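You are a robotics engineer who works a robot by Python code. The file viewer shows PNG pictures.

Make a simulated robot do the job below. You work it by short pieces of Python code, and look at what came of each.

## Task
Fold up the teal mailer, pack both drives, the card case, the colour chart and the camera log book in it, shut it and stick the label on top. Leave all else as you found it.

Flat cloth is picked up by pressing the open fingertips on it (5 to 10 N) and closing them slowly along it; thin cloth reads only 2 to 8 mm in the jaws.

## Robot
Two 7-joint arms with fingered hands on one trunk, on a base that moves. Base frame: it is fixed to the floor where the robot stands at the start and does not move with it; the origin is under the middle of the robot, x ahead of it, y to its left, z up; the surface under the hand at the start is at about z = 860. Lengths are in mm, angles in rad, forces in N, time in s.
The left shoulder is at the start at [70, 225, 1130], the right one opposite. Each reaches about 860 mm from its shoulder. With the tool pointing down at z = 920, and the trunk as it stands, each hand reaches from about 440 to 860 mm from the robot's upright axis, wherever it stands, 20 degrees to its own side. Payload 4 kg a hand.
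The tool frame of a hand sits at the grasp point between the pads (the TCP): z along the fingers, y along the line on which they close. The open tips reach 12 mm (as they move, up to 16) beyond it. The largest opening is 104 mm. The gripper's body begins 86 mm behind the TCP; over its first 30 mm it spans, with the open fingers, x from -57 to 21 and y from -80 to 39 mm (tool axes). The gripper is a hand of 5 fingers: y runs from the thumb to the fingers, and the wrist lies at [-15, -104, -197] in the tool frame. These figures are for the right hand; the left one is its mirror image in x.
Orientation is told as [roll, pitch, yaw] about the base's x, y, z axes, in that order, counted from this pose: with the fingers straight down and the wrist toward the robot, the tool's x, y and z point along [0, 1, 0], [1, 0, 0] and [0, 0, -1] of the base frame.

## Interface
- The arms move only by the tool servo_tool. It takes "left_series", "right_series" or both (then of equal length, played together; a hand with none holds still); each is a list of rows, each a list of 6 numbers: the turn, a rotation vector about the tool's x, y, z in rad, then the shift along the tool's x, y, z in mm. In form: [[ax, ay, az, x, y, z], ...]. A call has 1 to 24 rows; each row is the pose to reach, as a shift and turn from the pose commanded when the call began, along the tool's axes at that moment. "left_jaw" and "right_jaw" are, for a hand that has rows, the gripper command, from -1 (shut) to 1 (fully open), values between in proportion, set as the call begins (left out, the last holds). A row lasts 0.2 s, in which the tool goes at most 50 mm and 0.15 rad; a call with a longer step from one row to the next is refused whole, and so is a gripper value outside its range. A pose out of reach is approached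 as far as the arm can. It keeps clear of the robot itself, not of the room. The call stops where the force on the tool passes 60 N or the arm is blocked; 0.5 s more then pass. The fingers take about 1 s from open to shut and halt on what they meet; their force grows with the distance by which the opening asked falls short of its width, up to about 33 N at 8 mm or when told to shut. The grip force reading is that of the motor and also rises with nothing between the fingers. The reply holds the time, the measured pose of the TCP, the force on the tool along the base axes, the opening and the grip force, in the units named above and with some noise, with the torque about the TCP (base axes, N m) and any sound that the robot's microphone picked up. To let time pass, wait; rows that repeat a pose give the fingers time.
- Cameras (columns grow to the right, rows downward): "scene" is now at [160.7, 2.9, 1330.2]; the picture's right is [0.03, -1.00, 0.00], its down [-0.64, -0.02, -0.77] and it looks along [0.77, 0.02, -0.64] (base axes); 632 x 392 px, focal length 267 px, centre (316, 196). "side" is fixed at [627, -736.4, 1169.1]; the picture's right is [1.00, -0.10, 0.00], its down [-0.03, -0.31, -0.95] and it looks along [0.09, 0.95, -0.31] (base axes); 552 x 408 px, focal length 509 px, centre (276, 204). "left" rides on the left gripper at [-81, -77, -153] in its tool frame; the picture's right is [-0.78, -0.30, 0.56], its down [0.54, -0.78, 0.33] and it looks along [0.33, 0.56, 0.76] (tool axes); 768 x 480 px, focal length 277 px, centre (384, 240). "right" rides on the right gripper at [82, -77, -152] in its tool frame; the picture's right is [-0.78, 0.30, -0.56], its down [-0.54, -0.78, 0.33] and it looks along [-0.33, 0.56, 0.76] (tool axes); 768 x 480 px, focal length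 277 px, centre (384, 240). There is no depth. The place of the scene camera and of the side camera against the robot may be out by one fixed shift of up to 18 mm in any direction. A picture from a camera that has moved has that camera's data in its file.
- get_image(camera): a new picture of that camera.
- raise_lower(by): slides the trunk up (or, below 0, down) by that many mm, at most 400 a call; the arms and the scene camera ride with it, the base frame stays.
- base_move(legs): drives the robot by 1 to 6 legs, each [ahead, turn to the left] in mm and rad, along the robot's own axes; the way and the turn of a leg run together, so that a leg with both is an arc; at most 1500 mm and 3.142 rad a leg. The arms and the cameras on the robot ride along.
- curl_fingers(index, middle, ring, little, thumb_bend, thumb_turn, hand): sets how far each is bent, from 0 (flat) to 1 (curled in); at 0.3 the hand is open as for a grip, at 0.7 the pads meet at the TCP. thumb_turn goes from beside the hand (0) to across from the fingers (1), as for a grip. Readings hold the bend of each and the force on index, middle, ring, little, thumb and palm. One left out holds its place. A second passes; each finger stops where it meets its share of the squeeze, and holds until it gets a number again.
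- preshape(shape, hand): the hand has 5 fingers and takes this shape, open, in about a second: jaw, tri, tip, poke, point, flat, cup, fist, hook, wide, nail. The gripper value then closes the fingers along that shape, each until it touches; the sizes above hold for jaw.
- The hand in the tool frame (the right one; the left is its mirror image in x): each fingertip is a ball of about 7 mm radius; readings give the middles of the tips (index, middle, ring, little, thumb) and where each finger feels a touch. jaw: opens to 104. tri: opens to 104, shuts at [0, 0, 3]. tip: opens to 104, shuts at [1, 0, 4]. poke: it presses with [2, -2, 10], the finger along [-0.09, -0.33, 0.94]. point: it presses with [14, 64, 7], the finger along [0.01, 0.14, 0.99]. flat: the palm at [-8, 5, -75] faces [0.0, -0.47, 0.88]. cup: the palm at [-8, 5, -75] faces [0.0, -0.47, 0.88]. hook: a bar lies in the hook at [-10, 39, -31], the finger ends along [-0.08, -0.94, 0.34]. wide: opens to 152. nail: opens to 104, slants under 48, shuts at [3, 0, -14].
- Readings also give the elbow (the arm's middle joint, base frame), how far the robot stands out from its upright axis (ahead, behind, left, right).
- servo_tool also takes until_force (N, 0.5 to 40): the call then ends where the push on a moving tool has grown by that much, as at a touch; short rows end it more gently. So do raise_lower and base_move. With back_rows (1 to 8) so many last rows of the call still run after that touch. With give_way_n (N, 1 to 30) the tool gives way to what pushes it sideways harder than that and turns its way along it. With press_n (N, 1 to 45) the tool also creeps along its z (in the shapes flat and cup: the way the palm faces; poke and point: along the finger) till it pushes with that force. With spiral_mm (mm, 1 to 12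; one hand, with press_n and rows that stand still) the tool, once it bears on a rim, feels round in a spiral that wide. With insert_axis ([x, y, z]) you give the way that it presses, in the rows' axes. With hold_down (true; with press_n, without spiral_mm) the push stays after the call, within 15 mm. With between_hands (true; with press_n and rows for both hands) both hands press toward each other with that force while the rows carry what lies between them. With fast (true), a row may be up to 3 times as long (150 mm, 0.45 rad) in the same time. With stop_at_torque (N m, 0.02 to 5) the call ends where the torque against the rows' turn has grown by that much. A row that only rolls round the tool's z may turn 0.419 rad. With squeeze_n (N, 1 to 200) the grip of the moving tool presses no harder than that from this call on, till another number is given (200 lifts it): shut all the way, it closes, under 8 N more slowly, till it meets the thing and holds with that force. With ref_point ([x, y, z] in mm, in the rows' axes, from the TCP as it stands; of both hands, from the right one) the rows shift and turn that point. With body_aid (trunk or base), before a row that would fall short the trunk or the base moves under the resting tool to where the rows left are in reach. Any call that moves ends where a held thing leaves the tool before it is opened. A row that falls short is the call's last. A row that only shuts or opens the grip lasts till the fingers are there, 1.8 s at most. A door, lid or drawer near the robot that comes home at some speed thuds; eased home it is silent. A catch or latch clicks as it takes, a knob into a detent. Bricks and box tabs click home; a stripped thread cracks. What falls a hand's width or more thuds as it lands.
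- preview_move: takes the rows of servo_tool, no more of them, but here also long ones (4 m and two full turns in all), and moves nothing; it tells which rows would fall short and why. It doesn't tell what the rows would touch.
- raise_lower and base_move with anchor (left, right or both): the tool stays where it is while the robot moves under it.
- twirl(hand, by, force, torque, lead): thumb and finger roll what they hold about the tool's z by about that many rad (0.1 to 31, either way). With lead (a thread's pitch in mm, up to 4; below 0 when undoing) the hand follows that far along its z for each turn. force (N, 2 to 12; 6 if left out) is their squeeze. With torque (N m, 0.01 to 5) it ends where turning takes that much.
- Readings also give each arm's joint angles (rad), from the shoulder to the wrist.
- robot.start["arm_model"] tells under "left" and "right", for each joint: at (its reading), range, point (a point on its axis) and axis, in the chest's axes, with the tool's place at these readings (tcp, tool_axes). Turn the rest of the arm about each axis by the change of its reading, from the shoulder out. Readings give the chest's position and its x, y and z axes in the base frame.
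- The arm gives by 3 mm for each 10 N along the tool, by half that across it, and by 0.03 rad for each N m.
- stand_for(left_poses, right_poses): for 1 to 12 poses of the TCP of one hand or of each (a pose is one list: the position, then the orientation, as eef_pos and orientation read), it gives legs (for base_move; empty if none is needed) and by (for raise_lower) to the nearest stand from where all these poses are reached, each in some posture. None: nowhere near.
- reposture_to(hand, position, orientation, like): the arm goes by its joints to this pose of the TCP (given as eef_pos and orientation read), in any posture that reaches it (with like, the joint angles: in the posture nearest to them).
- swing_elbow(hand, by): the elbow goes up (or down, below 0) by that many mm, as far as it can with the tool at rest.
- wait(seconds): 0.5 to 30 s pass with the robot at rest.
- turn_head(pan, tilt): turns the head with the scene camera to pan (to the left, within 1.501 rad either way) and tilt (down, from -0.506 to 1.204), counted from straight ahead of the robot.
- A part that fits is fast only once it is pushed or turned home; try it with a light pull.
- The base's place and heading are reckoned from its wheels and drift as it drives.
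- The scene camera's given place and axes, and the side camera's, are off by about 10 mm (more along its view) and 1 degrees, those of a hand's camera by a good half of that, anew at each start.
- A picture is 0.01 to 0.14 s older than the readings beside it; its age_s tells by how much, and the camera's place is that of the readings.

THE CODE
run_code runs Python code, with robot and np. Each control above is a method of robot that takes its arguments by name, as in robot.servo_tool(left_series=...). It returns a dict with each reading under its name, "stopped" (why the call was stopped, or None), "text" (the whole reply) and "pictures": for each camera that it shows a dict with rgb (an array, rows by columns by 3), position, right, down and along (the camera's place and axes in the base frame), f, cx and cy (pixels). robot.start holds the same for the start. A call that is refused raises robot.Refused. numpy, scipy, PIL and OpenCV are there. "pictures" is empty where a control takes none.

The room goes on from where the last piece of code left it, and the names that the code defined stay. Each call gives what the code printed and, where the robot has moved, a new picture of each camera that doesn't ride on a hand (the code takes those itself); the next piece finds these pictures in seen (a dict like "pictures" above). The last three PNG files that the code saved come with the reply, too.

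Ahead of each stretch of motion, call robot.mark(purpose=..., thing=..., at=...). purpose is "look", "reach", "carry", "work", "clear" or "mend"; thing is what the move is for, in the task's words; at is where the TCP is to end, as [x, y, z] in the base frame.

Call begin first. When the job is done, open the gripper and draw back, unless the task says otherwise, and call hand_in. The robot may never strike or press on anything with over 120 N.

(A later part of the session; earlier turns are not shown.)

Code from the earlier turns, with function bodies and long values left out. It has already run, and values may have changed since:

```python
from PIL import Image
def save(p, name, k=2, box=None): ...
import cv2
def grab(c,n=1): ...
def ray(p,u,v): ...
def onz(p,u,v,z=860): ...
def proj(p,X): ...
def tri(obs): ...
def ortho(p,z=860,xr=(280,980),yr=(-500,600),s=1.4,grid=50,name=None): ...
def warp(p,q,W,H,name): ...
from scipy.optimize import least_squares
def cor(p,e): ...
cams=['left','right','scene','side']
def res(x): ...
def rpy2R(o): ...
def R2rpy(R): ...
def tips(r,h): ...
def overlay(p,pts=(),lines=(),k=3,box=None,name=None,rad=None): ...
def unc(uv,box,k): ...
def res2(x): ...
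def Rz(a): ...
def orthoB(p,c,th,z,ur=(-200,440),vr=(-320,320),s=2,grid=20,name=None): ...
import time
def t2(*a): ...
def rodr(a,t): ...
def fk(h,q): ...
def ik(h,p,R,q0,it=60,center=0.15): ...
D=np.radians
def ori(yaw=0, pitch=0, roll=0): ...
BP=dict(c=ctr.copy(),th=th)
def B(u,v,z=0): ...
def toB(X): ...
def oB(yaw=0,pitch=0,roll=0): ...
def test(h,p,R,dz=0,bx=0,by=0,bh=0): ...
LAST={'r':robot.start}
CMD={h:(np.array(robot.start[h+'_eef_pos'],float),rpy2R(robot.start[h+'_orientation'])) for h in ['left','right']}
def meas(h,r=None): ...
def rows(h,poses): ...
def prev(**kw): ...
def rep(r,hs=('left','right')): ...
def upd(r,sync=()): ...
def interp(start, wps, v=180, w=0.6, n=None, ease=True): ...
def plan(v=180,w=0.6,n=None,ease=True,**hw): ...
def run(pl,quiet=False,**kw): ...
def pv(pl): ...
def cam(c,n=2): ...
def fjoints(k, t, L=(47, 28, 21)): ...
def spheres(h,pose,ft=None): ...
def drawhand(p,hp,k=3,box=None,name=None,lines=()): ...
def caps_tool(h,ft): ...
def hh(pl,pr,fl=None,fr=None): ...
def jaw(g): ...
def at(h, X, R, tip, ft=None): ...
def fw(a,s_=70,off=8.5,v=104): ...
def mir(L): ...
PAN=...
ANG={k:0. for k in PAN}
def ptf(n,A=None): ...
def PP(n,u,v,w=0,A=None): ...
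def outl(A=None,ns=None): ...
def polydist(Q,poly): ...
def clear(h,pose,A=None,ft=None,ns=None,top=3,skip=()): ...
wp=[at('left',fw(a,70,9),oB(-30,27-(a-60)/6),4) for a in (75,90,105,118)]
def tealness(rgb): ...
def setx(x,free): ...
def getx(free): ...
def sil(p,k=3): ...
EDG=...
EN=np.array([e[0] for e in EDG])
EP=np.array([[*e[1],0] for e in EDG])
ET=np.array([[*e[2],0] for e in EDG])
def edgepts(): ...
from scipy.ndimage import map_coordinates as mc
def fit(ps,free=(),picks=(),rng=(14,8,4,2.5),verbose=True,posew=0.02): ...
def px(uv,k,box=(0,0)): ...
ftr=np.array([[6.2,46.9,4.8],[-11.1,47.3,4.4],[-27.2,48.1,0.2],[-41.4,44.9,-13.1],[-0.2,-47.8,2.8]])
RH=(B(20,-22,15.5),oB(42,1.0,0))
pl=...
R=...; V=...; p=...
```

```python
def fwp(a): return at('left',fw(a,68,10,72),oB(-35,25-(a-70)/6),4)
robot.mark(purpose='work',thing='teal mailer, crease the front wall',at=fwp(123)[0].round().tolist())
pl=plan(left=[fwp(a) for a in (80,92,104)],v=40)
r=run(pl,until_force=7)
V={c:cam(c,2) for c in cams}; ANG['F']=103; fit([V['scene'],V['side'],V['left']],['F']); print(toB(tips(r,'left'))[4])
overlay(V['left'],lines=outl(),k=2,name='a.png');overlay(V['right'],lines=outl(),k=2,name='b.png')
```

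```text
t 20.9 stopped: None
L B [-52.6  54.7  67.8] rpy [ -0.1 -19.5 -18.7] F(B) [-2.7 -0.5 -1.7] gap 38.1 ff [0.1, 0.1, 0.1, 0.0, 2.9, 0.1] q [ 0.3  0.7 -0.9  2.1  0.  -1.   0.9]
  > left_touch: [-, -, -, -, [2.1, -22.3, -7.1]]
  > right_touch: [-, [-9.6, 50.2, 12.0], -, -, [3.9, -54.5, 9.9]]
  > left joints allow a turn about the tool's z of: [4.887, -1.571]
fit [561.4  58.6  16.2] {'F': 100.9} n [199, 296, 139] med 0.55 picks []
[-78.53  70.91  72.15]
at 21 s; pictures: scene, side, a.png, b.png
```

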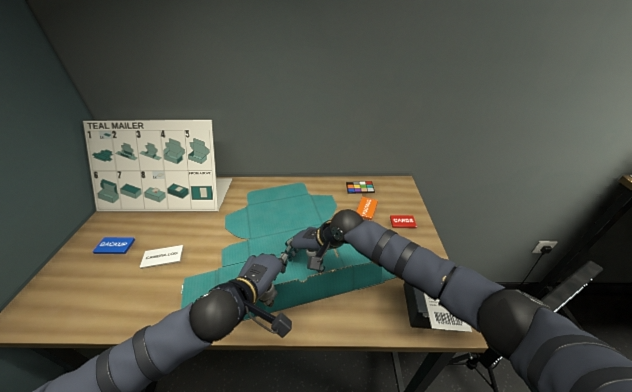

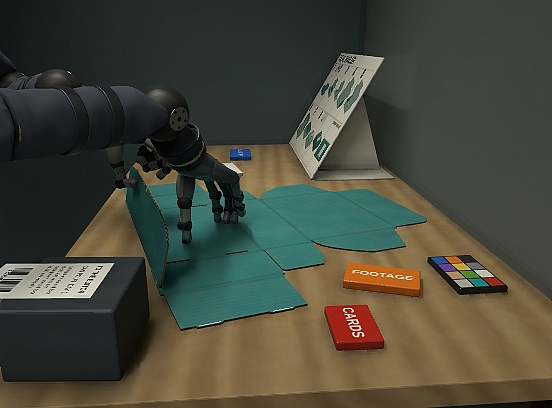

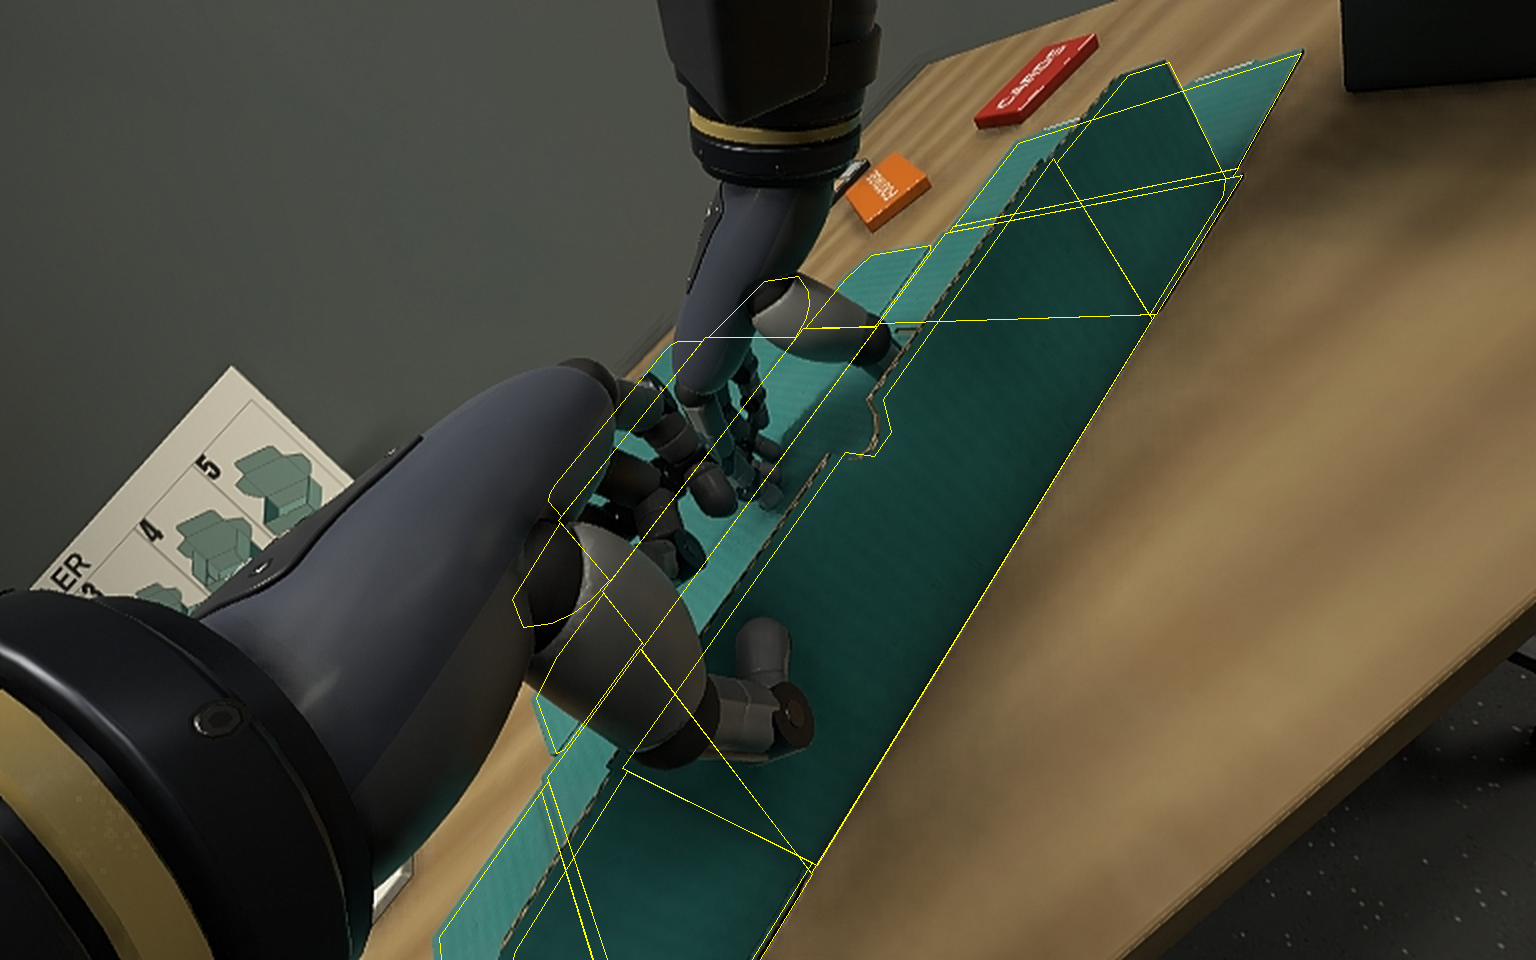

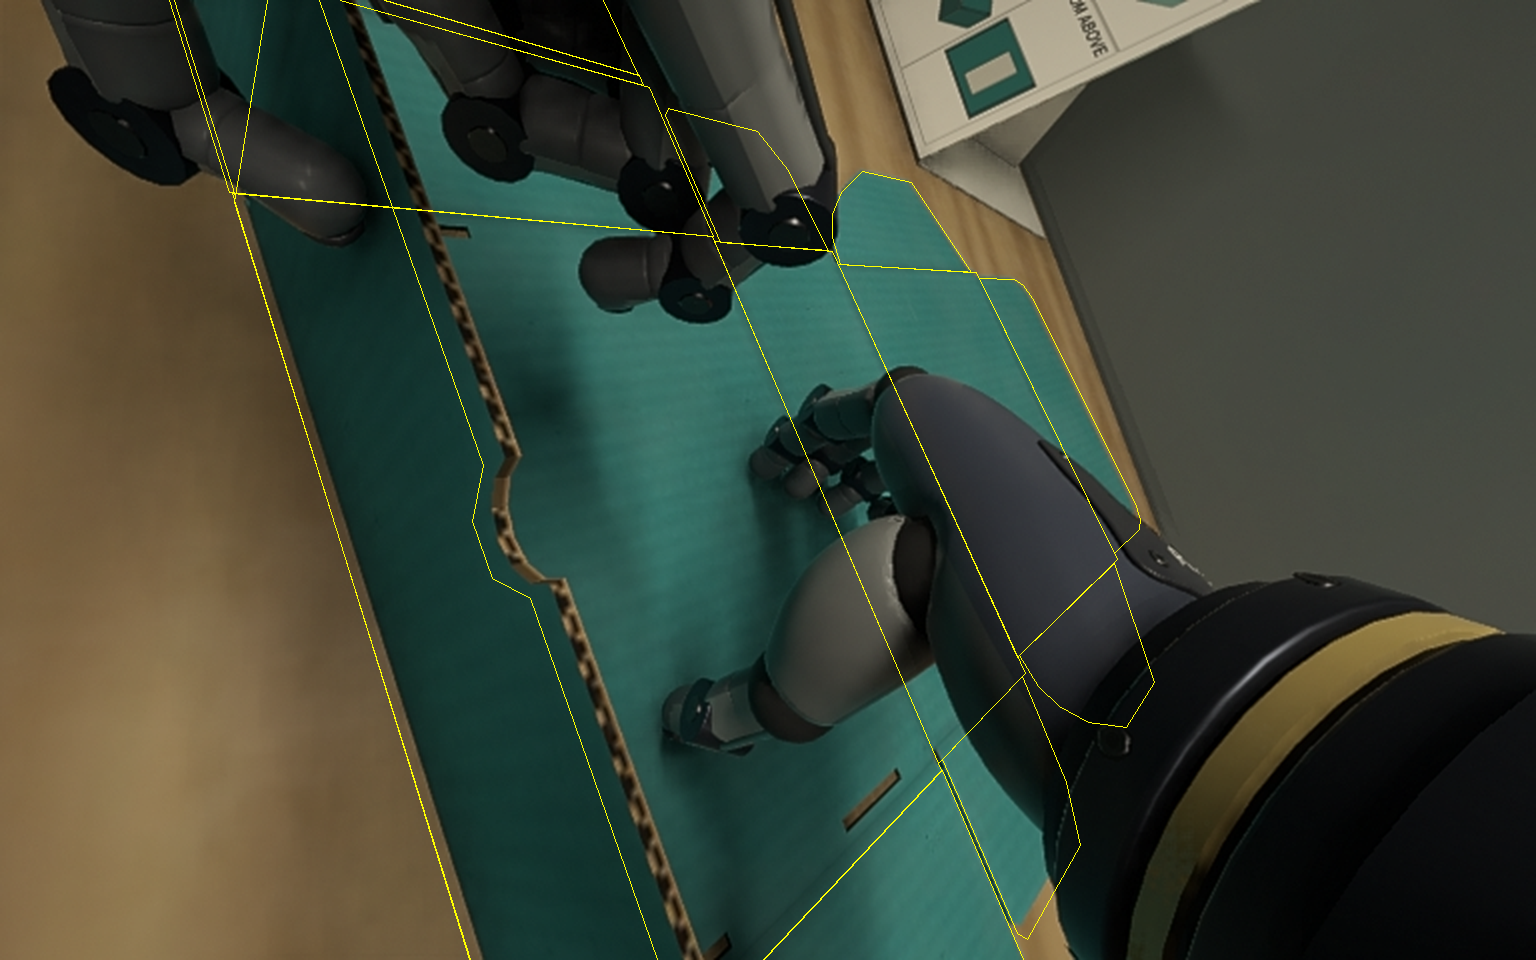

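```python
def fwp(a): return at('left',fw(a,66,10,72),oB(-35,25-(a-70)/6),4)
pl=plan(left=[fwp(a) for a in (113,122)],v=40)
r=run(pl,until_force=6); print(toB(tips(r,'left'))[4])
V={c:cam(c,2) for c in cams}; ANG['F']=123
overlay(V['right'],lines=outl(),k=2,name='a.png')
if not r['stopped']:
    robot.mark(purpose='clear',thing='teal mailer, front wall',at=fwp(78)[0].round().tolist())
    r=run(plan(left=[fwp(100),fwp(78)],v=80))
    V={c:cam(c,2) for c in cams}; ANG['F']=90; fit([V['scene'],V['side'],V['left']],[])
    overlay(V['right'],lines=outl(),k=2,name='b.png')
```

```text
t 22.4 stopped: None
L B [-32.   55.1  59.4] rpy [  0.2 -16.5 -18.6] F(B) [-4.4  0.   0.7] gap 37.9 ff [0.0, 0.0, 0.0, 0.0, 3.1, 0.1] q [ 0.4  0.7 -0.9  2.   0.1 -1.   0.8]
  > left_touch: [-, -, -, -, [1.7, -20.9, -7.4]]
  > right_touch: [-, [-9.4, 48.1, 11.5], -, -, [3.4, -54.8, 10.7]]
  > left joints allow a turn about the tool's z of: [4.189, -1.745]
[-57.24  70.71  66.25]
t 24.5 stopped: None
L B [-79.   55.7  60.4] rpy [  0.  -23.8 -18.8] F(B) [ 0.8 -1.7  0. ] gap 38.2 ff [0.0, 0.0, 0.1, 0.0, 0.0, 0.0] q [ 0.2  0.7 -0.9  2.1 -0.2 -0.9  0.9]
  > right_touch: [-, [-9.3, 45.9, 12.3], -, -, [3.0, -53.2, 11.2]]
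  > left joints allow a turn about the tool's z of: [1.222, -1.571]
fit [562.   59.2  16.1] {} n [197, 192, 134] med 0.4 picks []
at 24 s; pictures: scene, side, a.png, b.png
```

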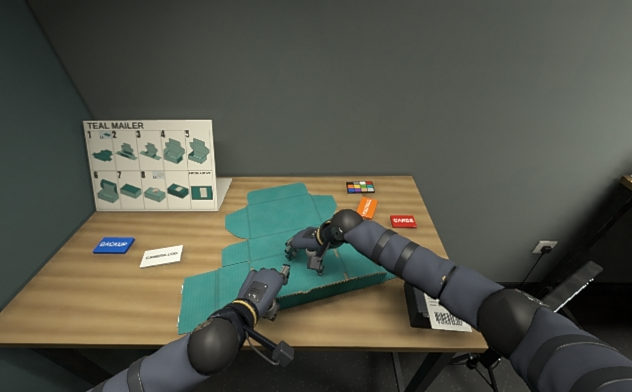

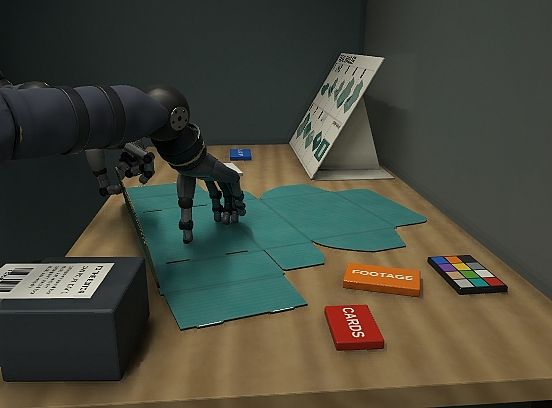

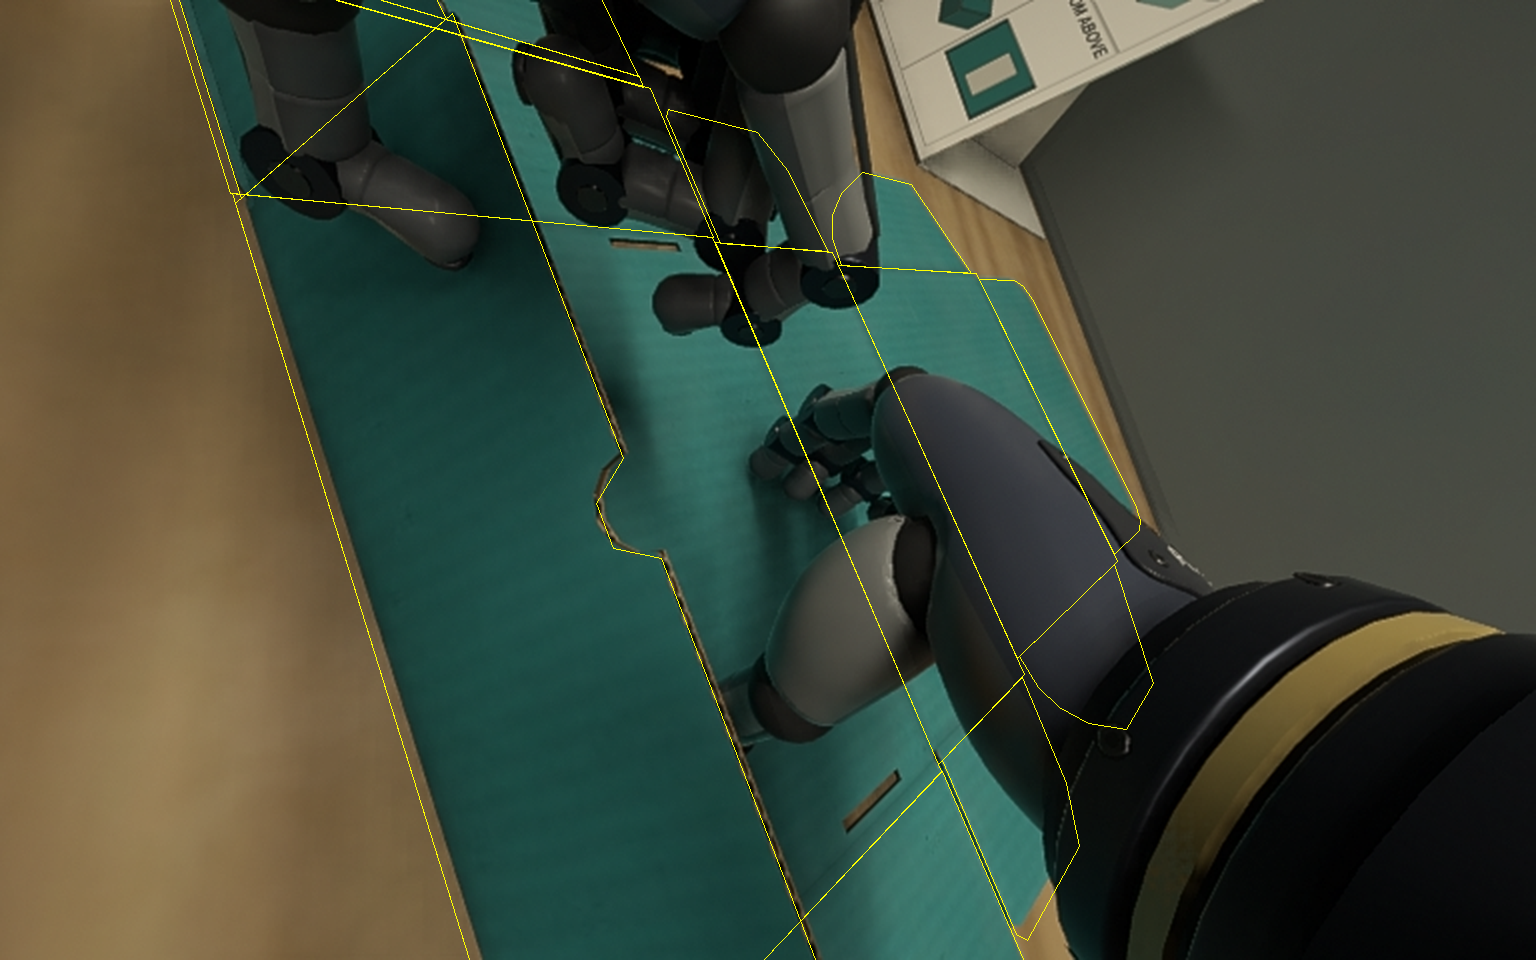

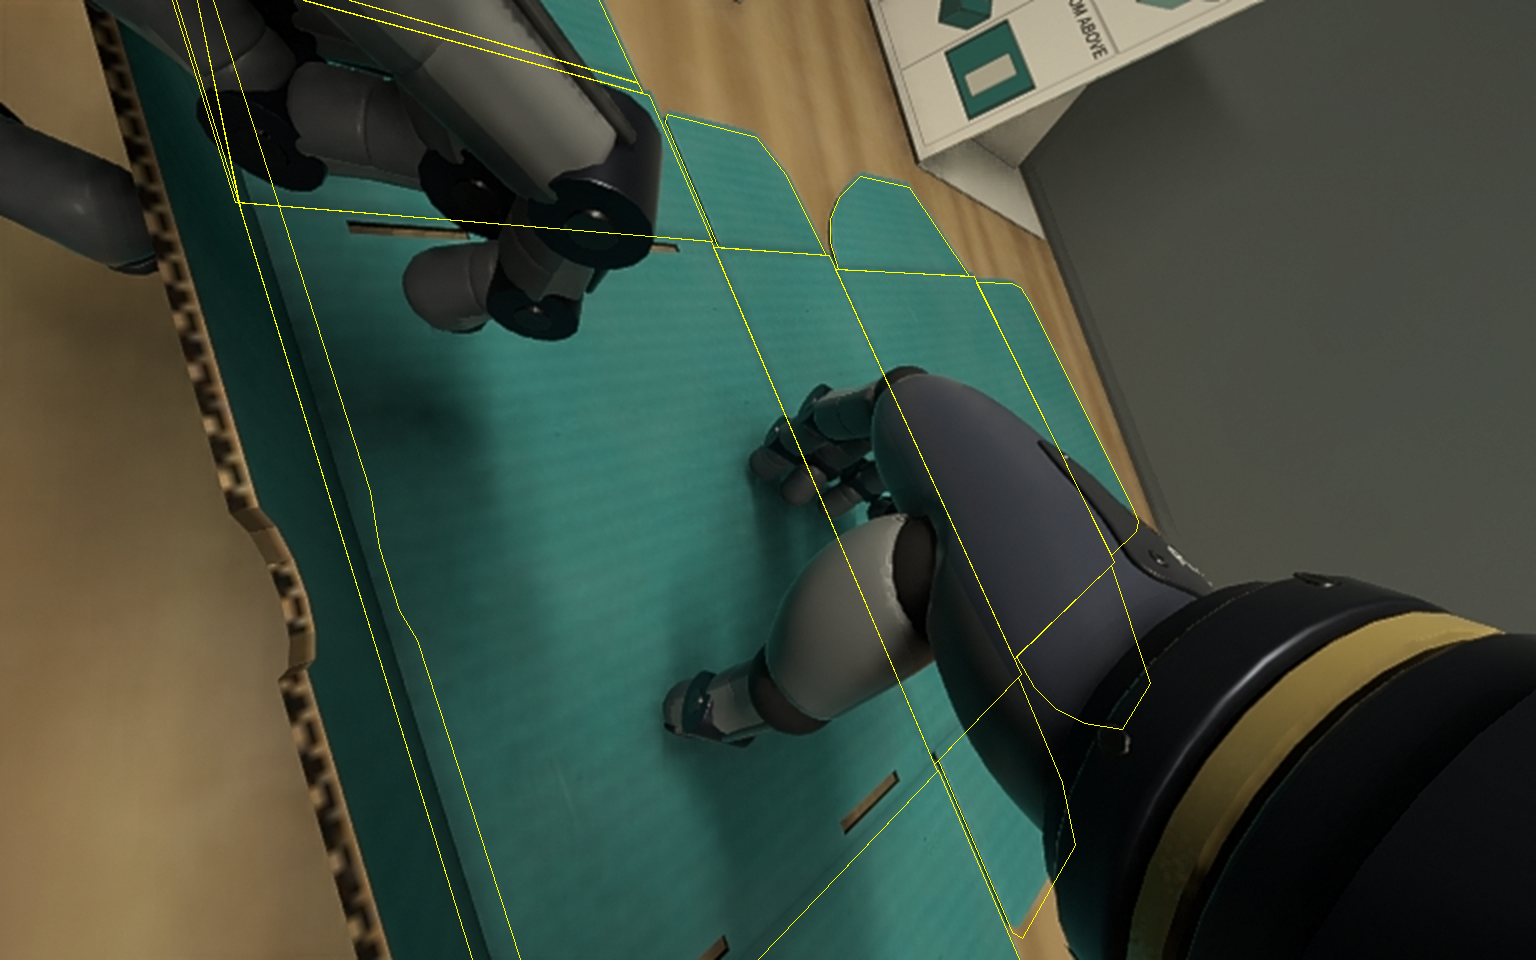

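```python
def angfit(free,picks):
    def f(x):
        for n,a in zip(free,x): ANG[n]=float(a)
        return np.concatenate([proj(p,PP(n,*uv))-q for p,n,uv,q in picks])
    s_=least_squares(f,[ANG[n] for n in free]); f(s_.x); print({n:round(ANG[n],1) for n in free},s_.fun.round(1))
angfit(['F'],[(V['right'],'F',(-163.5,11),px((244,508),2)),(V['right'],'F',(-163.5,-11),px((292,682),2))])
print(clear('left',meas('left'),ns=['F']))
time.sleep(1.5)
V={c:cam(c,2) for c in cams}
overlay(V['right'],lines=outl(ns=['F']),k=2,name='b.png');overlay(V['left'],lines=outl(ns=['F','eFL','eFR']),k=2,name='a.png')
```

```text
{'F': 80.8} [0.7 4.4 0.8 1.4]
[(6, 'F', 'th3'), (55, 'table', 'th2')]
at 24 s; pictures: b.png, a.png
```

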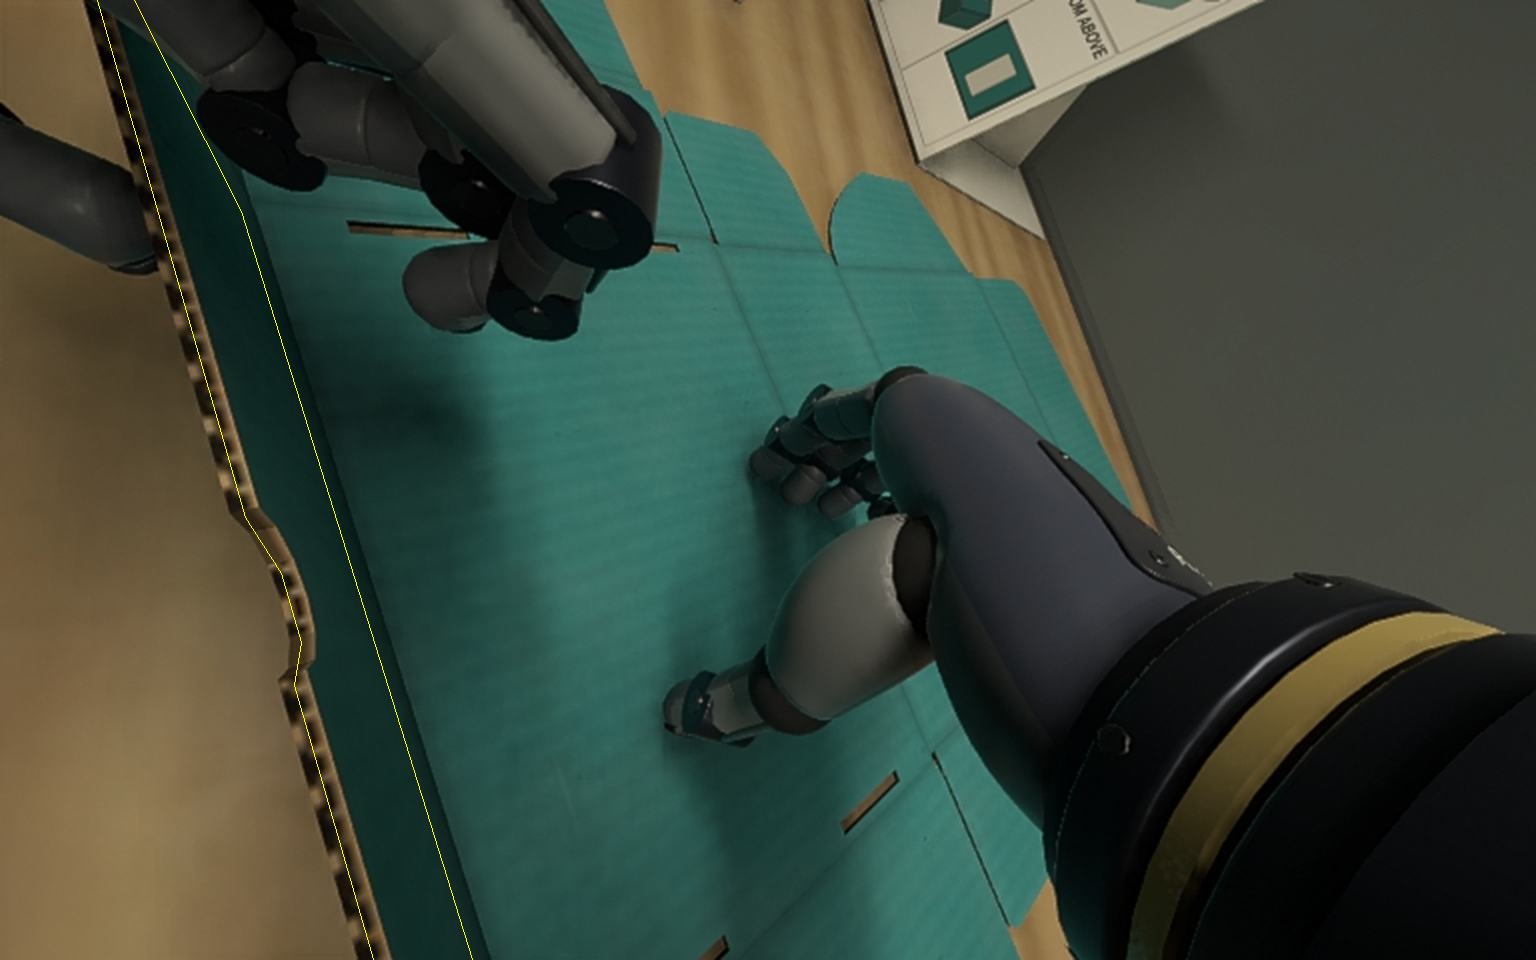

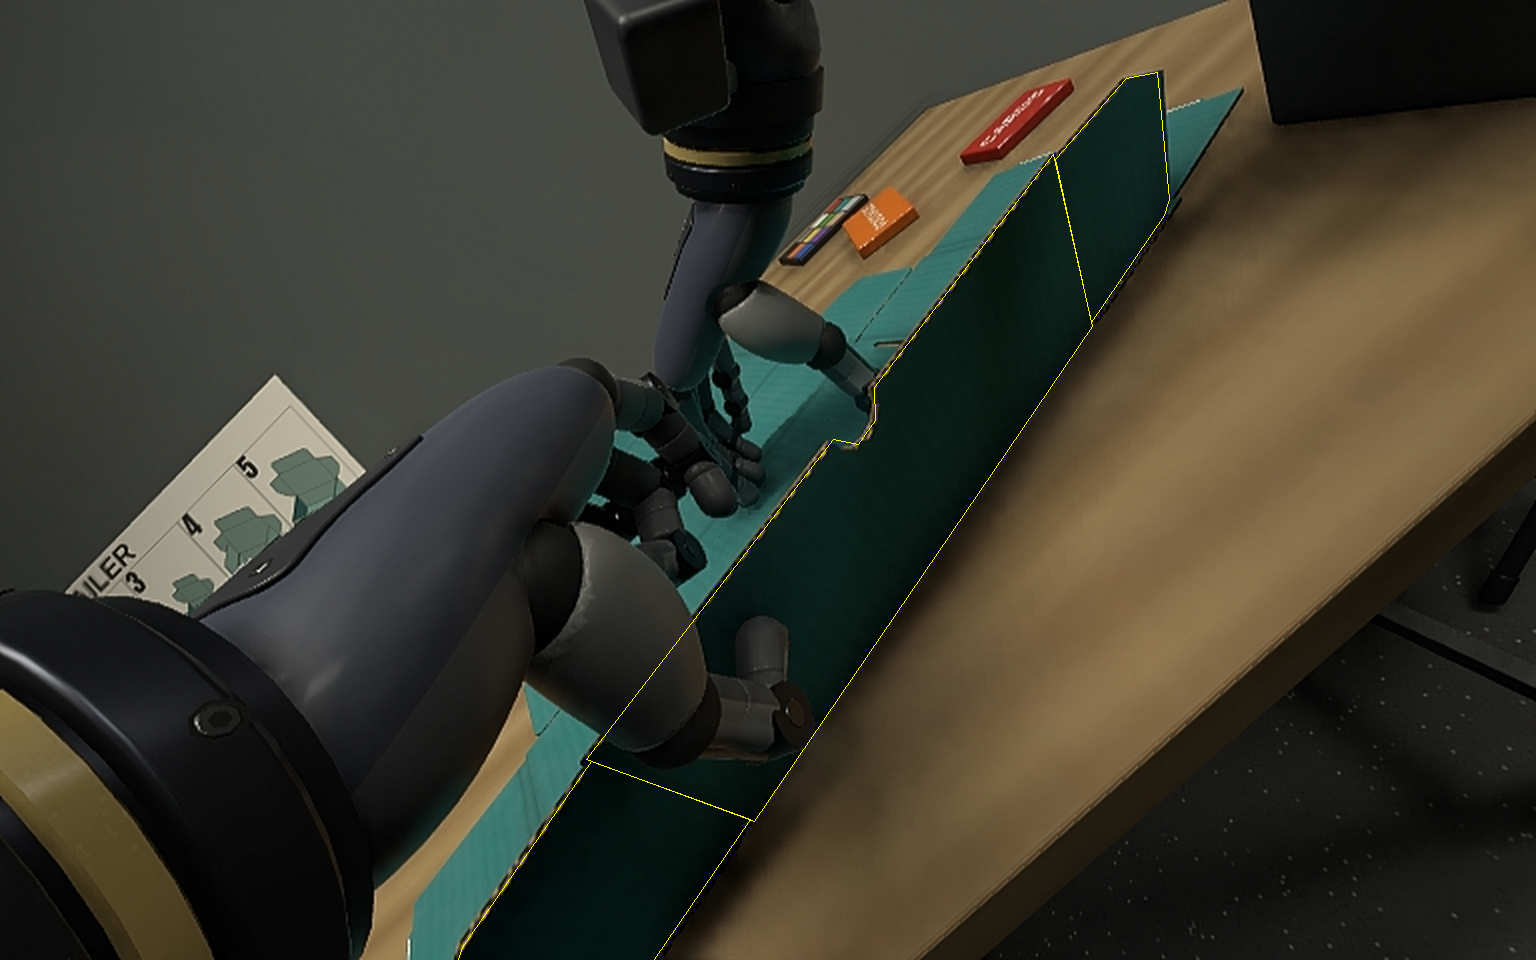

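```python
print(toB(tips(LAST['r'],'right')))
for a in (125,130,134):
  for yaw,pit,v in ((-35,14,72),(-25,10,85),(-30,5,90)):
    ps=at('left',fw(a,66,10,v),oB(yaw,pit),4); print(a,yaw,v,clear('right',meas('right'),{**ANG,'F':a},ns=['F'],top=2),clear('left',ps,{**ANG,'F':a},ns=['F','eFL'],skip=['th3'],top=1),hh(ps,meas('right')))
```

```text
[[ 48.59  14.63  11.5 ]
 [ 59.92   1.15  10.72]
 [ 71.84  -9.51  15.28]
 [ 80.49 -21.19  28.89]
 [-16.22 -52.23  10.9 ]]
125 -35 72 [(3, 'table', 'md3'), (5, 'F', 'th2')] [(15, 'F', 'md2')] (14, 'ix1', 'palm')
125 -25 85 [(3, 'table', 'md3'), (5, 'F', 'th2')] [(15, 'F', 'md2')] (28, 'ix1', 'palm')
125 -30 90 [(3, 'table', 'md3'), (5, 'F', 'th2')] [(14, 'F', 'md2')] (24, 'ix1', 'palm')
130 -35 72 [(-1, 'F', 'th2'), (3, 'table', 'md3')] [(15, 'F', 'md2')] (10, 'ix1', 'palm')
130 -25 85 [(-1, 'F', 'th2'), (3, 'table', 'md3')] [(16, 'F', 'md2')] (26, 'ix1', 'palm')
130 -30 90 [(-1, 'F', 'th2'), (3, 'table', 'md3')] [(14, 'F', 'md2')] (23, 'ix1', 'ix1')
134 -35 72 [(-5, 'F', 'th2'), (3, 'table', 'md3')] [(16, 'F', 'th2')] (7, 'ix1', 'palm')
134 -25 85 [(-5, 'F', 'th2'), (3, 'table', 'md3')] [(16, 'F', 'md2')] (25, 'ix1', 'ix1')
134 -30 90 [(-5, 'F', 'th2'), (3, 'table', 'md3')] [(15, 'F', 'md2')] (21, 'ix1', 'ix1')
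at 24 s; pictures: none, as the robot has not moved
```

```python
def sync(h):
    r=LAST['r']; p,R=meas(h); F=np.array(r.get(h+'_mean force',r[h+'_wrist_force']))@R
    CMD[h]=(p-(R@(F*[.15,.15,.3]) if np.linalg.norm(F)>2 else 0),R)
sync('right'); p,R=CMD['right']; m=meas('right')[0]; du=Rz(BP['th'])@[17,0,0]
def fwp(a): return at('left',fw(a,66,10,80),oB(-28,24-(a-75)/5),4)
pl=plan(right=[(m+[0,0,6],R),(m+du*.7+[0,0,7],R),(m+du+[0,0,3],R)],left=[fwp(79)],v=50)
if pv(pl):
    robot.mark(purpose='work',thing='teal mailer, hold the base down',at=(m+du).round().tolist())
    r=run(pl)
    p,R=CMD['right']; r=run({'right':[(p+[0,0,-4],R)]+[(p+[0,0,-8],R)]*3},press_n=22,hold_down=True)
    print(clear('right',meas('right'),{**ANG,'F':135},ns=['F'],top=2),hh(fwp(135),meas('right')))
    robot.mark(purpose='work',thing='teal mailer, crease the front wall',at=fwp(135)[0].round().tolist())
    pl=plan(left=[fwp(a) for a in (95,110,123,135)],v=45); pl['left']+=[pl['left'][-1]]*3
    r=run(pl); print(toB(tips(r,'left'))[4])
    V={c:cam(c,2) for c in cams}; ANG['F']=135; fit([V['scene'],V['side'],V['left']],[])
    overlay(V['right'],lines=outl(),k=2,name='a.png')
```

```text
every row is in reach
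t 25.9 stopped: None
R B [ 33.8 -22.5  14.6] rpy [ 0.2 -0.9 57.9] F(B) [-0.6  1.5  9.2] gap 75.2 ff [0.1, 0.0, 0.1, 0.0, 8.7, 0.0] q [ 0.9  0.2 -1.1  1.1  1.  -0.9 -0.3]
L B [-73.9  67.1  59.4] rpy [ -0.2 -23.1 -11.7] F(B) [-0.7 -0.2  0.4] gap 39.2 ff [0.0, 0.0, 0.0, 0.0, 0.8, 0.0] q [ 0.2  0.6 -0.9  2.1 -0.3 -1.   1. ]
  > left_touch: [-, -, -, -, [1.8, -22.4, -6.8]]
  > right_touch: [-, -, -, -, [4.2, -48.9, 11.2]]
  > left joints allow a turn about the tool's z of: [1.396, -1.396]
  > right joints allow a turn about the tool's z of: [1.745, -0.698]
t 27.2 stopped: None
R B [ 37.6 -19.2  14.3] rpy [ 0.2 -0.7 57.8] F(B) [ 0.8  4.8 22.5] gap 77.5 ff [0.1, 3.4, 0.1, 0.0, 18.4, 0.0] q [ 0.9  0.2 -1.1  1.1  1.  -0.9 -0.3]
  > left_mean force: [-0.53, 0.1, -0.19]
  > right_mean force: [0.23, 4.6, 23.69]
  > right_touch: [-, [-8.8, 47.6, 11.9], -, -, [3.8, -53.6, 9.4]]
  > right joints allow a turn about the tool's z of: [1.571, -0.698]
[(3, 'table', 'md3'), (12, 'F', 'th2')] (24, 'ix1', 'palm')
t 30.1 stopped: None
L B [-16.6  66.2  47.3] rpy [ -0.1 -11.9 -11.6] F(B) [-6.1  0.4  3. ] gap 39.2 ff [0.0, 0.1, 0.0, 0.1, 5.4, 0.1] q [ 0.4  0.6 -0.8  1.9  0.1 -1.1  0.8]
  > left_mean force: [-5.16, -2.1, 2.67]
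  > left_touch: [-, -, -, -, [0.9, -22.3, -7.0]]
  > right_mean force: [0.88, 5.41, 20.97]
  > right_touch: [-, [-9.1, 49.5, 11.6], -, -, [4.1, -51.5, 9.3]]
  > left joints allow a turn about the tool's z of: [4.014, -1.745]
[-42.86  79.53  56.11]
fit [563.2  59.9  15.9] {} n [200, 264, 131] med 0.5 picks []
at 30 s; pictures: scene, side, a.png
```

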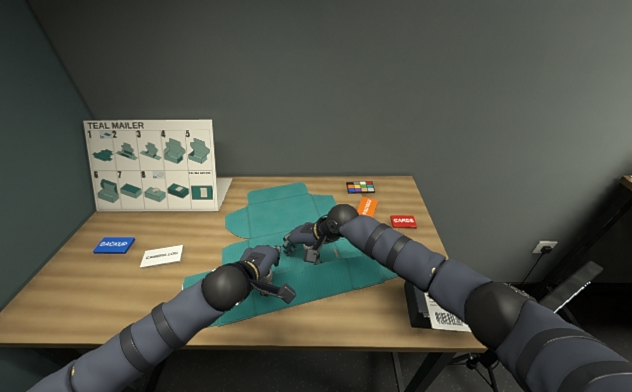

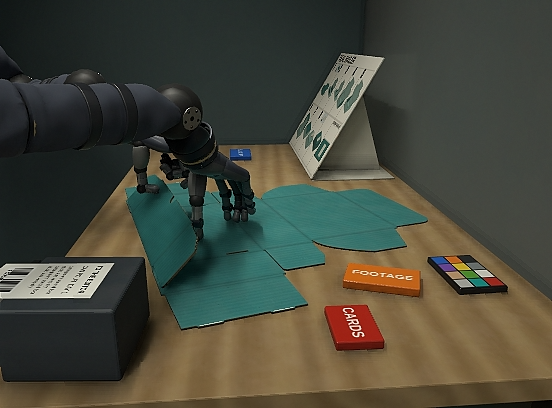

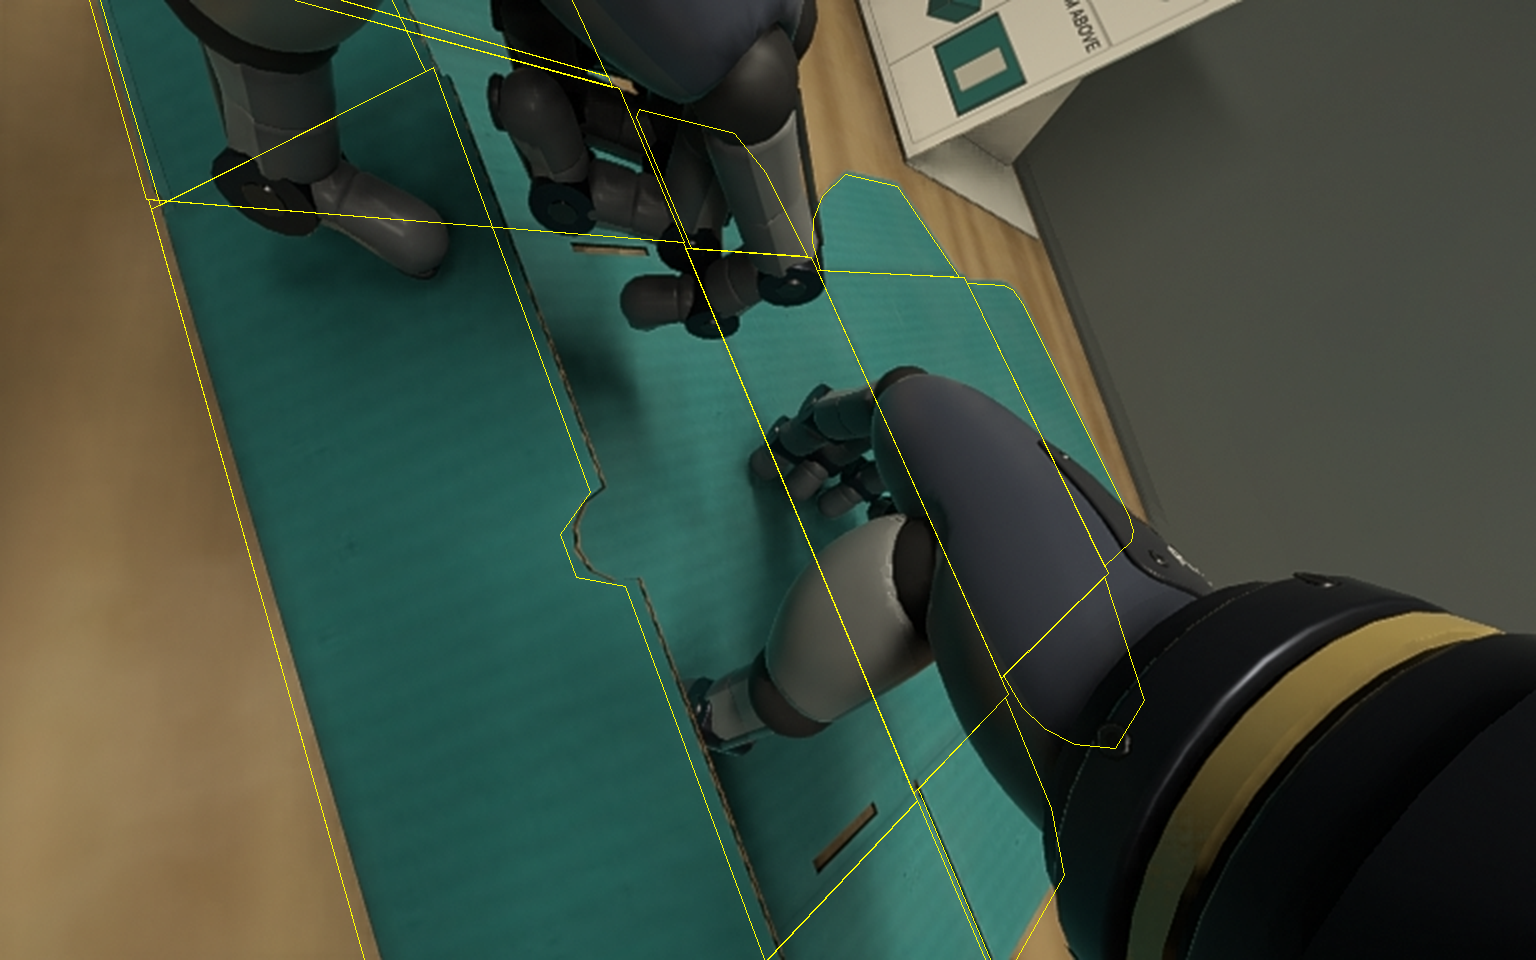

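```python
sync('right'); m,R=meas('right'); ftj=np.array(robot.start['right_fingertips'])
RH2=at('right',B(-25,-50,9.5),oB(45,-3,1.5),1,ftj); dx=np.array([70.,0,0])
RW=oB(10,-8)
Lh=at('left',B(318,156,45),RW,0)
pl=plan(left=[fwp(112),fwp(90),(fwp(86)[0]+[0,5,38],oB(-20,15)),(B(60,130,105),oB(-5,3)),(Lh[0]-dx+[0,0,10],RW)],
        right=[(m+[0,0,12],R),(m+[0,0,60],R),(B(0,-45,112),RH2[1]),(RH2[0]-dx+[0,0,98],RH2[1])],v=160)
N=len(pl['left']); print(N)
for i in range(N): print(i,toB(pl['left'][i][0]).round(),toB(pl['right'][i][0]).round(),hh(pl['left'][i],pl['right'][i],None,ftj),clear('left',pl['left'][i],{**ANG,'F':89},top=1),clear('right',pl['right'][i],{**ANG,'F':89},ft=ftj,top=1))
pv(pl)
for K in (89,120,135,140): print(K,clear('right',RH2,{**ANG,'F':89,'K':K,'lid':4},ft=ftj,top=4))
for n,h,ps in [('scoop','left',at('left',B(310,153,8),RW,0)),('end','left',at('left',B(-30,153,180),oB(-25,0),0)),('st2','left',at('left',B(115,108,62),oB(-105,45),0)),('hold','right',RH2)]:
    q,e,mg,pts=test(h,*ps,170,72,3,0); print(n,round(e),round(mg,2),q.round(1))
```

```text
17
0 [-27.  67.  54.] [ 35. -20.  17.] (33, 'ix1', 'palm') [(-9, 'F', 'th2')] [(4, 'K', 'md3')]
1 [-40.  66.  60.] [ 35. -19.  26.] (43, 'ix1', 'palm') [(-8, 'F', 'th3')] [(13, 'K', 'md3')]
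2 [-60.  66.  62.] [ 35. -19.  37.] (52, 'palm', 'cam') [(-5, 'F', 'th3')] [(25, 'K', 'md3')]
3 [-67.  67.  72.] [ 35. -19.  51.] (54, 'palm', 'cam') [(2, 'F', 'th3')] [(39, 'K', 'md3')]
4 [-68.  70.  98.] [ 35. -19.  68.] (50, 'palm', 'cam') [(17, 'F', 'th3')] [(55, 'K', 'md3')]
5 [-62.  76. 102.] [ 33. -21.  84.] (63, 'ix1', 'palm') [(20, 'F', 'th3')] [(64, 'F', 'th3')]
6 [-35.  90. 104.] [ 20. -32. 102.] (49, 'cam', 'cam') [(28, 'F', 'th3')] [(55, 'F', 'th3')]
7 [  6. 108. 105.] [  1. -44. 112.] (44, 'cam', 'cam') [(48, 'F', 'th2')] [(44, 'F', 'th3')]
8 [ 48. 126. 105.] [-16. -51. 113.] (77, 'cam', 'palm') [(84, 'F', 'th2')] [(32, 'F', 'th3')]
9 [ 82. 137. 104.] [-36. -57. 113.] (75, 'cam', 'palm') [(108, 'SL', 'th3')] [(24, 'F', 'th3')]
10 [112. 147.  97.] [-56. -61. 114.] (102, 'cam', 'ix1') [(101, 'eKL', 'ix3')] [(27, 'F', 'th3')]
11 [140. 155.  88.] [-75. -64. 114.] (134, 'cam', 'rg1') [(91, 'eKL', 'ix3')] [(38, 'F', 'th3')]
12 [163. 161.  77.] [-93. -65. 114.] (163, 'cam', 'rg1') [(80, 'WL', 'ix3')] [(29, 'F', 'ix3')]
13 [183. 165.  68.] [-108.  -66.  114.] (192, 'cam', 'rg1') [(69, 'WL', 'ix3')] [(20, 'F', 'ix3')]
14 [198. 168.  59.] [-121.  -66.  114.] (219, 'cam', 'rg1') [(60, 'WL', 'ix3')] [(18, 'F', 'ix3')]
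15 [211. 171.  52.] [-132.  -66.  114.] (242, 'cam', 'rg1') [(53, 'WL', 'ix3')] [(17, 'F', 'md3')]
16 [223. 173.  45.] [-142.  -65.  114.] (262, 'cam', 'lt2') [(46, 'WL', 'ix3')] [(18, 'F', 'md3')]
every row is in reach
89 [(0, 'base', 'md3'), (2, 'table', 'md3'), (6, 'F', 'th1'), (7, 'eFR', 'th1')]
120 [(0, 'base', 'md3'), (2, 'table', 'md3'), (6, 'F', 'th1'), (7, 'eFR', 'th1')]
135 [(-12, 'lid', 'palm'), (-11, 'WR', 'palm'), (-3, 'tuck', 'arm'), (0, 'base', 'md3')]
140 [(-13, 'lid', 'palm'), (-10, 'WR', 'palm'), (-10, 'tuck', 'brk'), (0, 'base', 'md3')]
scoop 0 0.58 [ 1.1  0.3 -1.1  0.6  0.7 -1.   0.9]
end 0 0.0 [ 0.9  1.2 -1.2  2.5  0.6 -1.3  1.2]
st2 8 0.0 [ 1.   0.3 -0.3  0.   1.8 -1.8 -2.2]
hold 0 0.67 [ 0.8  0.6 -1.3  1.8  0.9 -0.9  0.1]
at 30 s; pictures: scene, side
```

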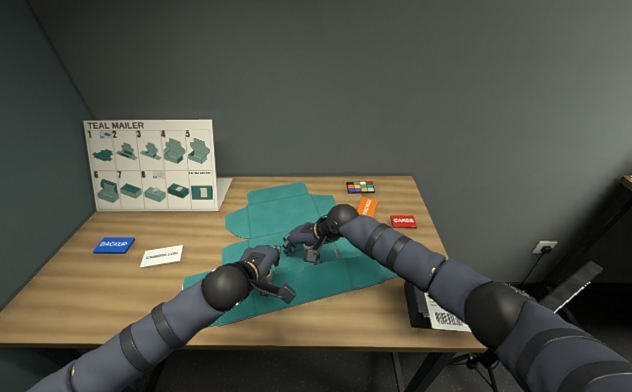

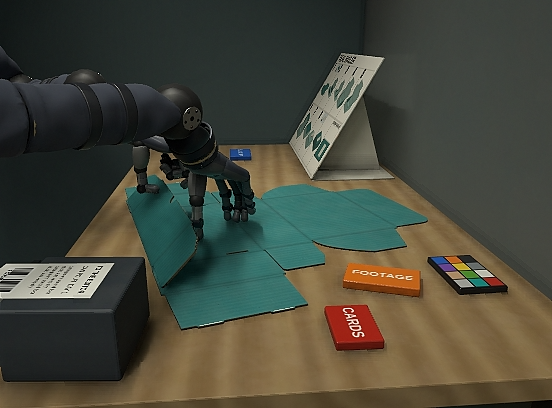

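```python
out=[]
A135={**ANG,'F':89,'K':134,'lid':4}
for yaw in (0,15,30,45,60,80):
  for u in (-62,-52,-42,-32):
    for v in (-90,-60,-20,20):
      for roll in (1.5,):
        ps=at('right',B(u,v,9.5),oB(yaw,-3,roll),1,ftj)
        c=clear('right',ps,A135,ft=ftj,ns=['F','eFR','eFL','K','lid','tuck','WR','eKR'],top=9); c=[x for x in c if x[1]!='table']
        out.append((c[0][0],yaw,u,v,c[:3]))
for o in sorted(out,reverse=True)[:14]: print(o)
```

```text
(6, 30, -42, -90, [(6, 'F', 'ix1'), (12, 'WR', 'palm'), (14, 'lid', 'palm')])
(5, 30, -32, -90, [(5, 'WR', 'palm'), (8, 'lid', 'palm'), (14, 'F', 'palm')])
(4, 15, -42, -90, [(4, 'tuck', 'arm'), (8, 'F', 'ix1'), (12, 'eFR', 'palm')])
(2, 45, -42, -60, [(2, 'WR', 'palm'), (2, 'lid', 'palm'), (6, 'F', 'ix1')])
(2, 45, -42, -90, [(2, 'WR', 'palm'), (6, 'F', 'ix1'), (10, 'lid', 'palm')])
(0, 15, -52, -60, [(0, 'F', 'ix1'), (1, 'tuck', 'wrist'), (15, 'eFR', 'palm')])
(0, 15, -52, -90, [(0, 'F', 'ix1'), (6, 'eFR', 'lt1'), (11, 'tuck', 'arm')])
(-2, 30, -52, -60, [(-2, 'F', 'ix1'), (1, 'tuck', 'arm'), (16, 'eFR', 'palm')])
(-2, 30, -52, -90, [(-2, 'F', 'ix1'), (13, 'eFR', 'palm'), (19, 'WR', 'palm')])
(-2, 15, -52, 20, [(-2, 'tuck', 'wrist'), (0, 'F', 'ix1'), (24, 'lid', 'palm')])
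(-2, 15, -52, -20, [(-2, 'tuck', 'wrist'), (0, 'F', 'ix1'), (24, 'lid', 'palm')])
(-2, 0, -52, 20, [(-2, 'F', 'lt1'), (6, 'tuck', 'wrist'), (25, 'lid', 'palm')])
(-2, 0, -52, -20, [(-2, 'F', 'lt1'), (6, 'tuck', 'wrist'), (25, 'lid', 'palm')])
(-2, 0, -52, -60, [(-2, 'F', 'lt1'), (6, 'tuck', 'wrist'), (19, 'eFR', 'lt1')])
at 30 s; pictures: none, as the robot has not moved
```

```python
RH2=at('right',B(-38,-62,9.5),oB(30,-3,1.5),1,ftj)
Lp=interp(CMD['left'],[fwp(112),fwp(90),(fwp(86)[0]+[0,5,38],oB(-20,15)),(B(60,135,105),oB(-5,3)),(Lh[0]-dx+[0,0,0],RW)],v=170)
Rp=[CMD['right']]*4+interp(CMD['right'],[(m+[0,0,12],R),(m+[-4,-6,65],R),(B(-10,-55,114),oB(36,-2,1)),(RH2[0]-dx+[0,0,100],RH2[1])],n=len(Lp)-4)
pl={'left':Lp,'right':Rp}
print(len(Lp),len(Rp),min(hh(a,b,None,ftj) for a,b in zip(Lp,Rp)),[clear('right',b,{**ANG,'F':89},ft=ftj,top=1)[0][0] for b in Rp])
if pv(pl):
    robot.mark(purpose='reach',thing='teal mailer, lid wing',at=Lh[0].round().tolist())
    r=run(pl,right_jaw=1.0)
    pre={h:meas(h) for h in CMD}
    r=upd(robot.base_move(legs=[[70,0]])); rep(r); print(r['robot x, y, heading'])
    for h in CMD: CMD[h]=meas(h)
    V={c:cam(c,3) for c in cams}; ANG['F']=89
    fit([V['side']],['F']); fit([V['scene'],V['left'],V['right']],['F'])
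    overlay(V['right'],lines=outl(),k=2,name='b.png');overlay(V['left'],lines=outl(),k=2,name='a.png')
```

```text
17 17 (27, 'cam', 'cam') [-4, -4, -4, -4, 8, 22, 41, 60, 51, 35, 25, 33, 43, 25, 20, 20, 25]
every row is in reach
!! lag right [-0.2 -5.5 -9.2]
t 34.0 stopped: None
L B [227.5 172.6  32.5] rpy [-0.1  8.3 26.1] F(B) [-0.1 -1.3  1.6] gap 37.9 ff [0.0, 0.0, 0.1, 0.0, 0.1, 0.0] q [ 1.   0.2 -0.6  0.6  0.3 -1.1  0.6]
R B [-163.8  -68.3  107.3] rpy [ 1.4  2.8 45.7] F(B) [ 0.1 -0.4 -0.4] gap 100.7 ff [0.1, 0.0, 0.0, 0.1, 0.0, 0.1] q [ 0.7  0.7 -1.1  2.1  0.7 -1.3  0.4]
  > left joints allow a turn about the tool's z of: [0.698, -0.349]
  > right joints allow a turn about the tool's z of: [1.047, -3.665]
t 35.6 stopped: None
L B [297.4 151.9  30.4] rpy [ 0.   8.3 26.2] F(B) [-0.2  0.3  0. ] gap 37.9 ff [0.0, 0.1, 0.1, 0.1, 0.1, 0.0] q [ 1.   0.2 -0.6  0.6  0.3 -1.1  0.7]
R B [-92.4 -89.1 105. ] rpy [ 1.8  3.1 45.8] F(B) [ 0.4 -0.3  0.1] gap 100.7 ff [0.1, 0.0, 0.0, 0.0, 0.1, 0.1] q [ 0.7  0.7 -1.1  2.1  0.7 -1.3  0.4]
[71.7, -2.4, -0.002]
fit [561.9  59.6  16.2] {'F': 92.2} n [308] med 0.23 picks []
fit [564.5  62.2  15.9] {'F': 608.1} n [323, 10, 300] med 0.33 picks []
at 36 s; pictures: scene, side, b.png, a.png
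```

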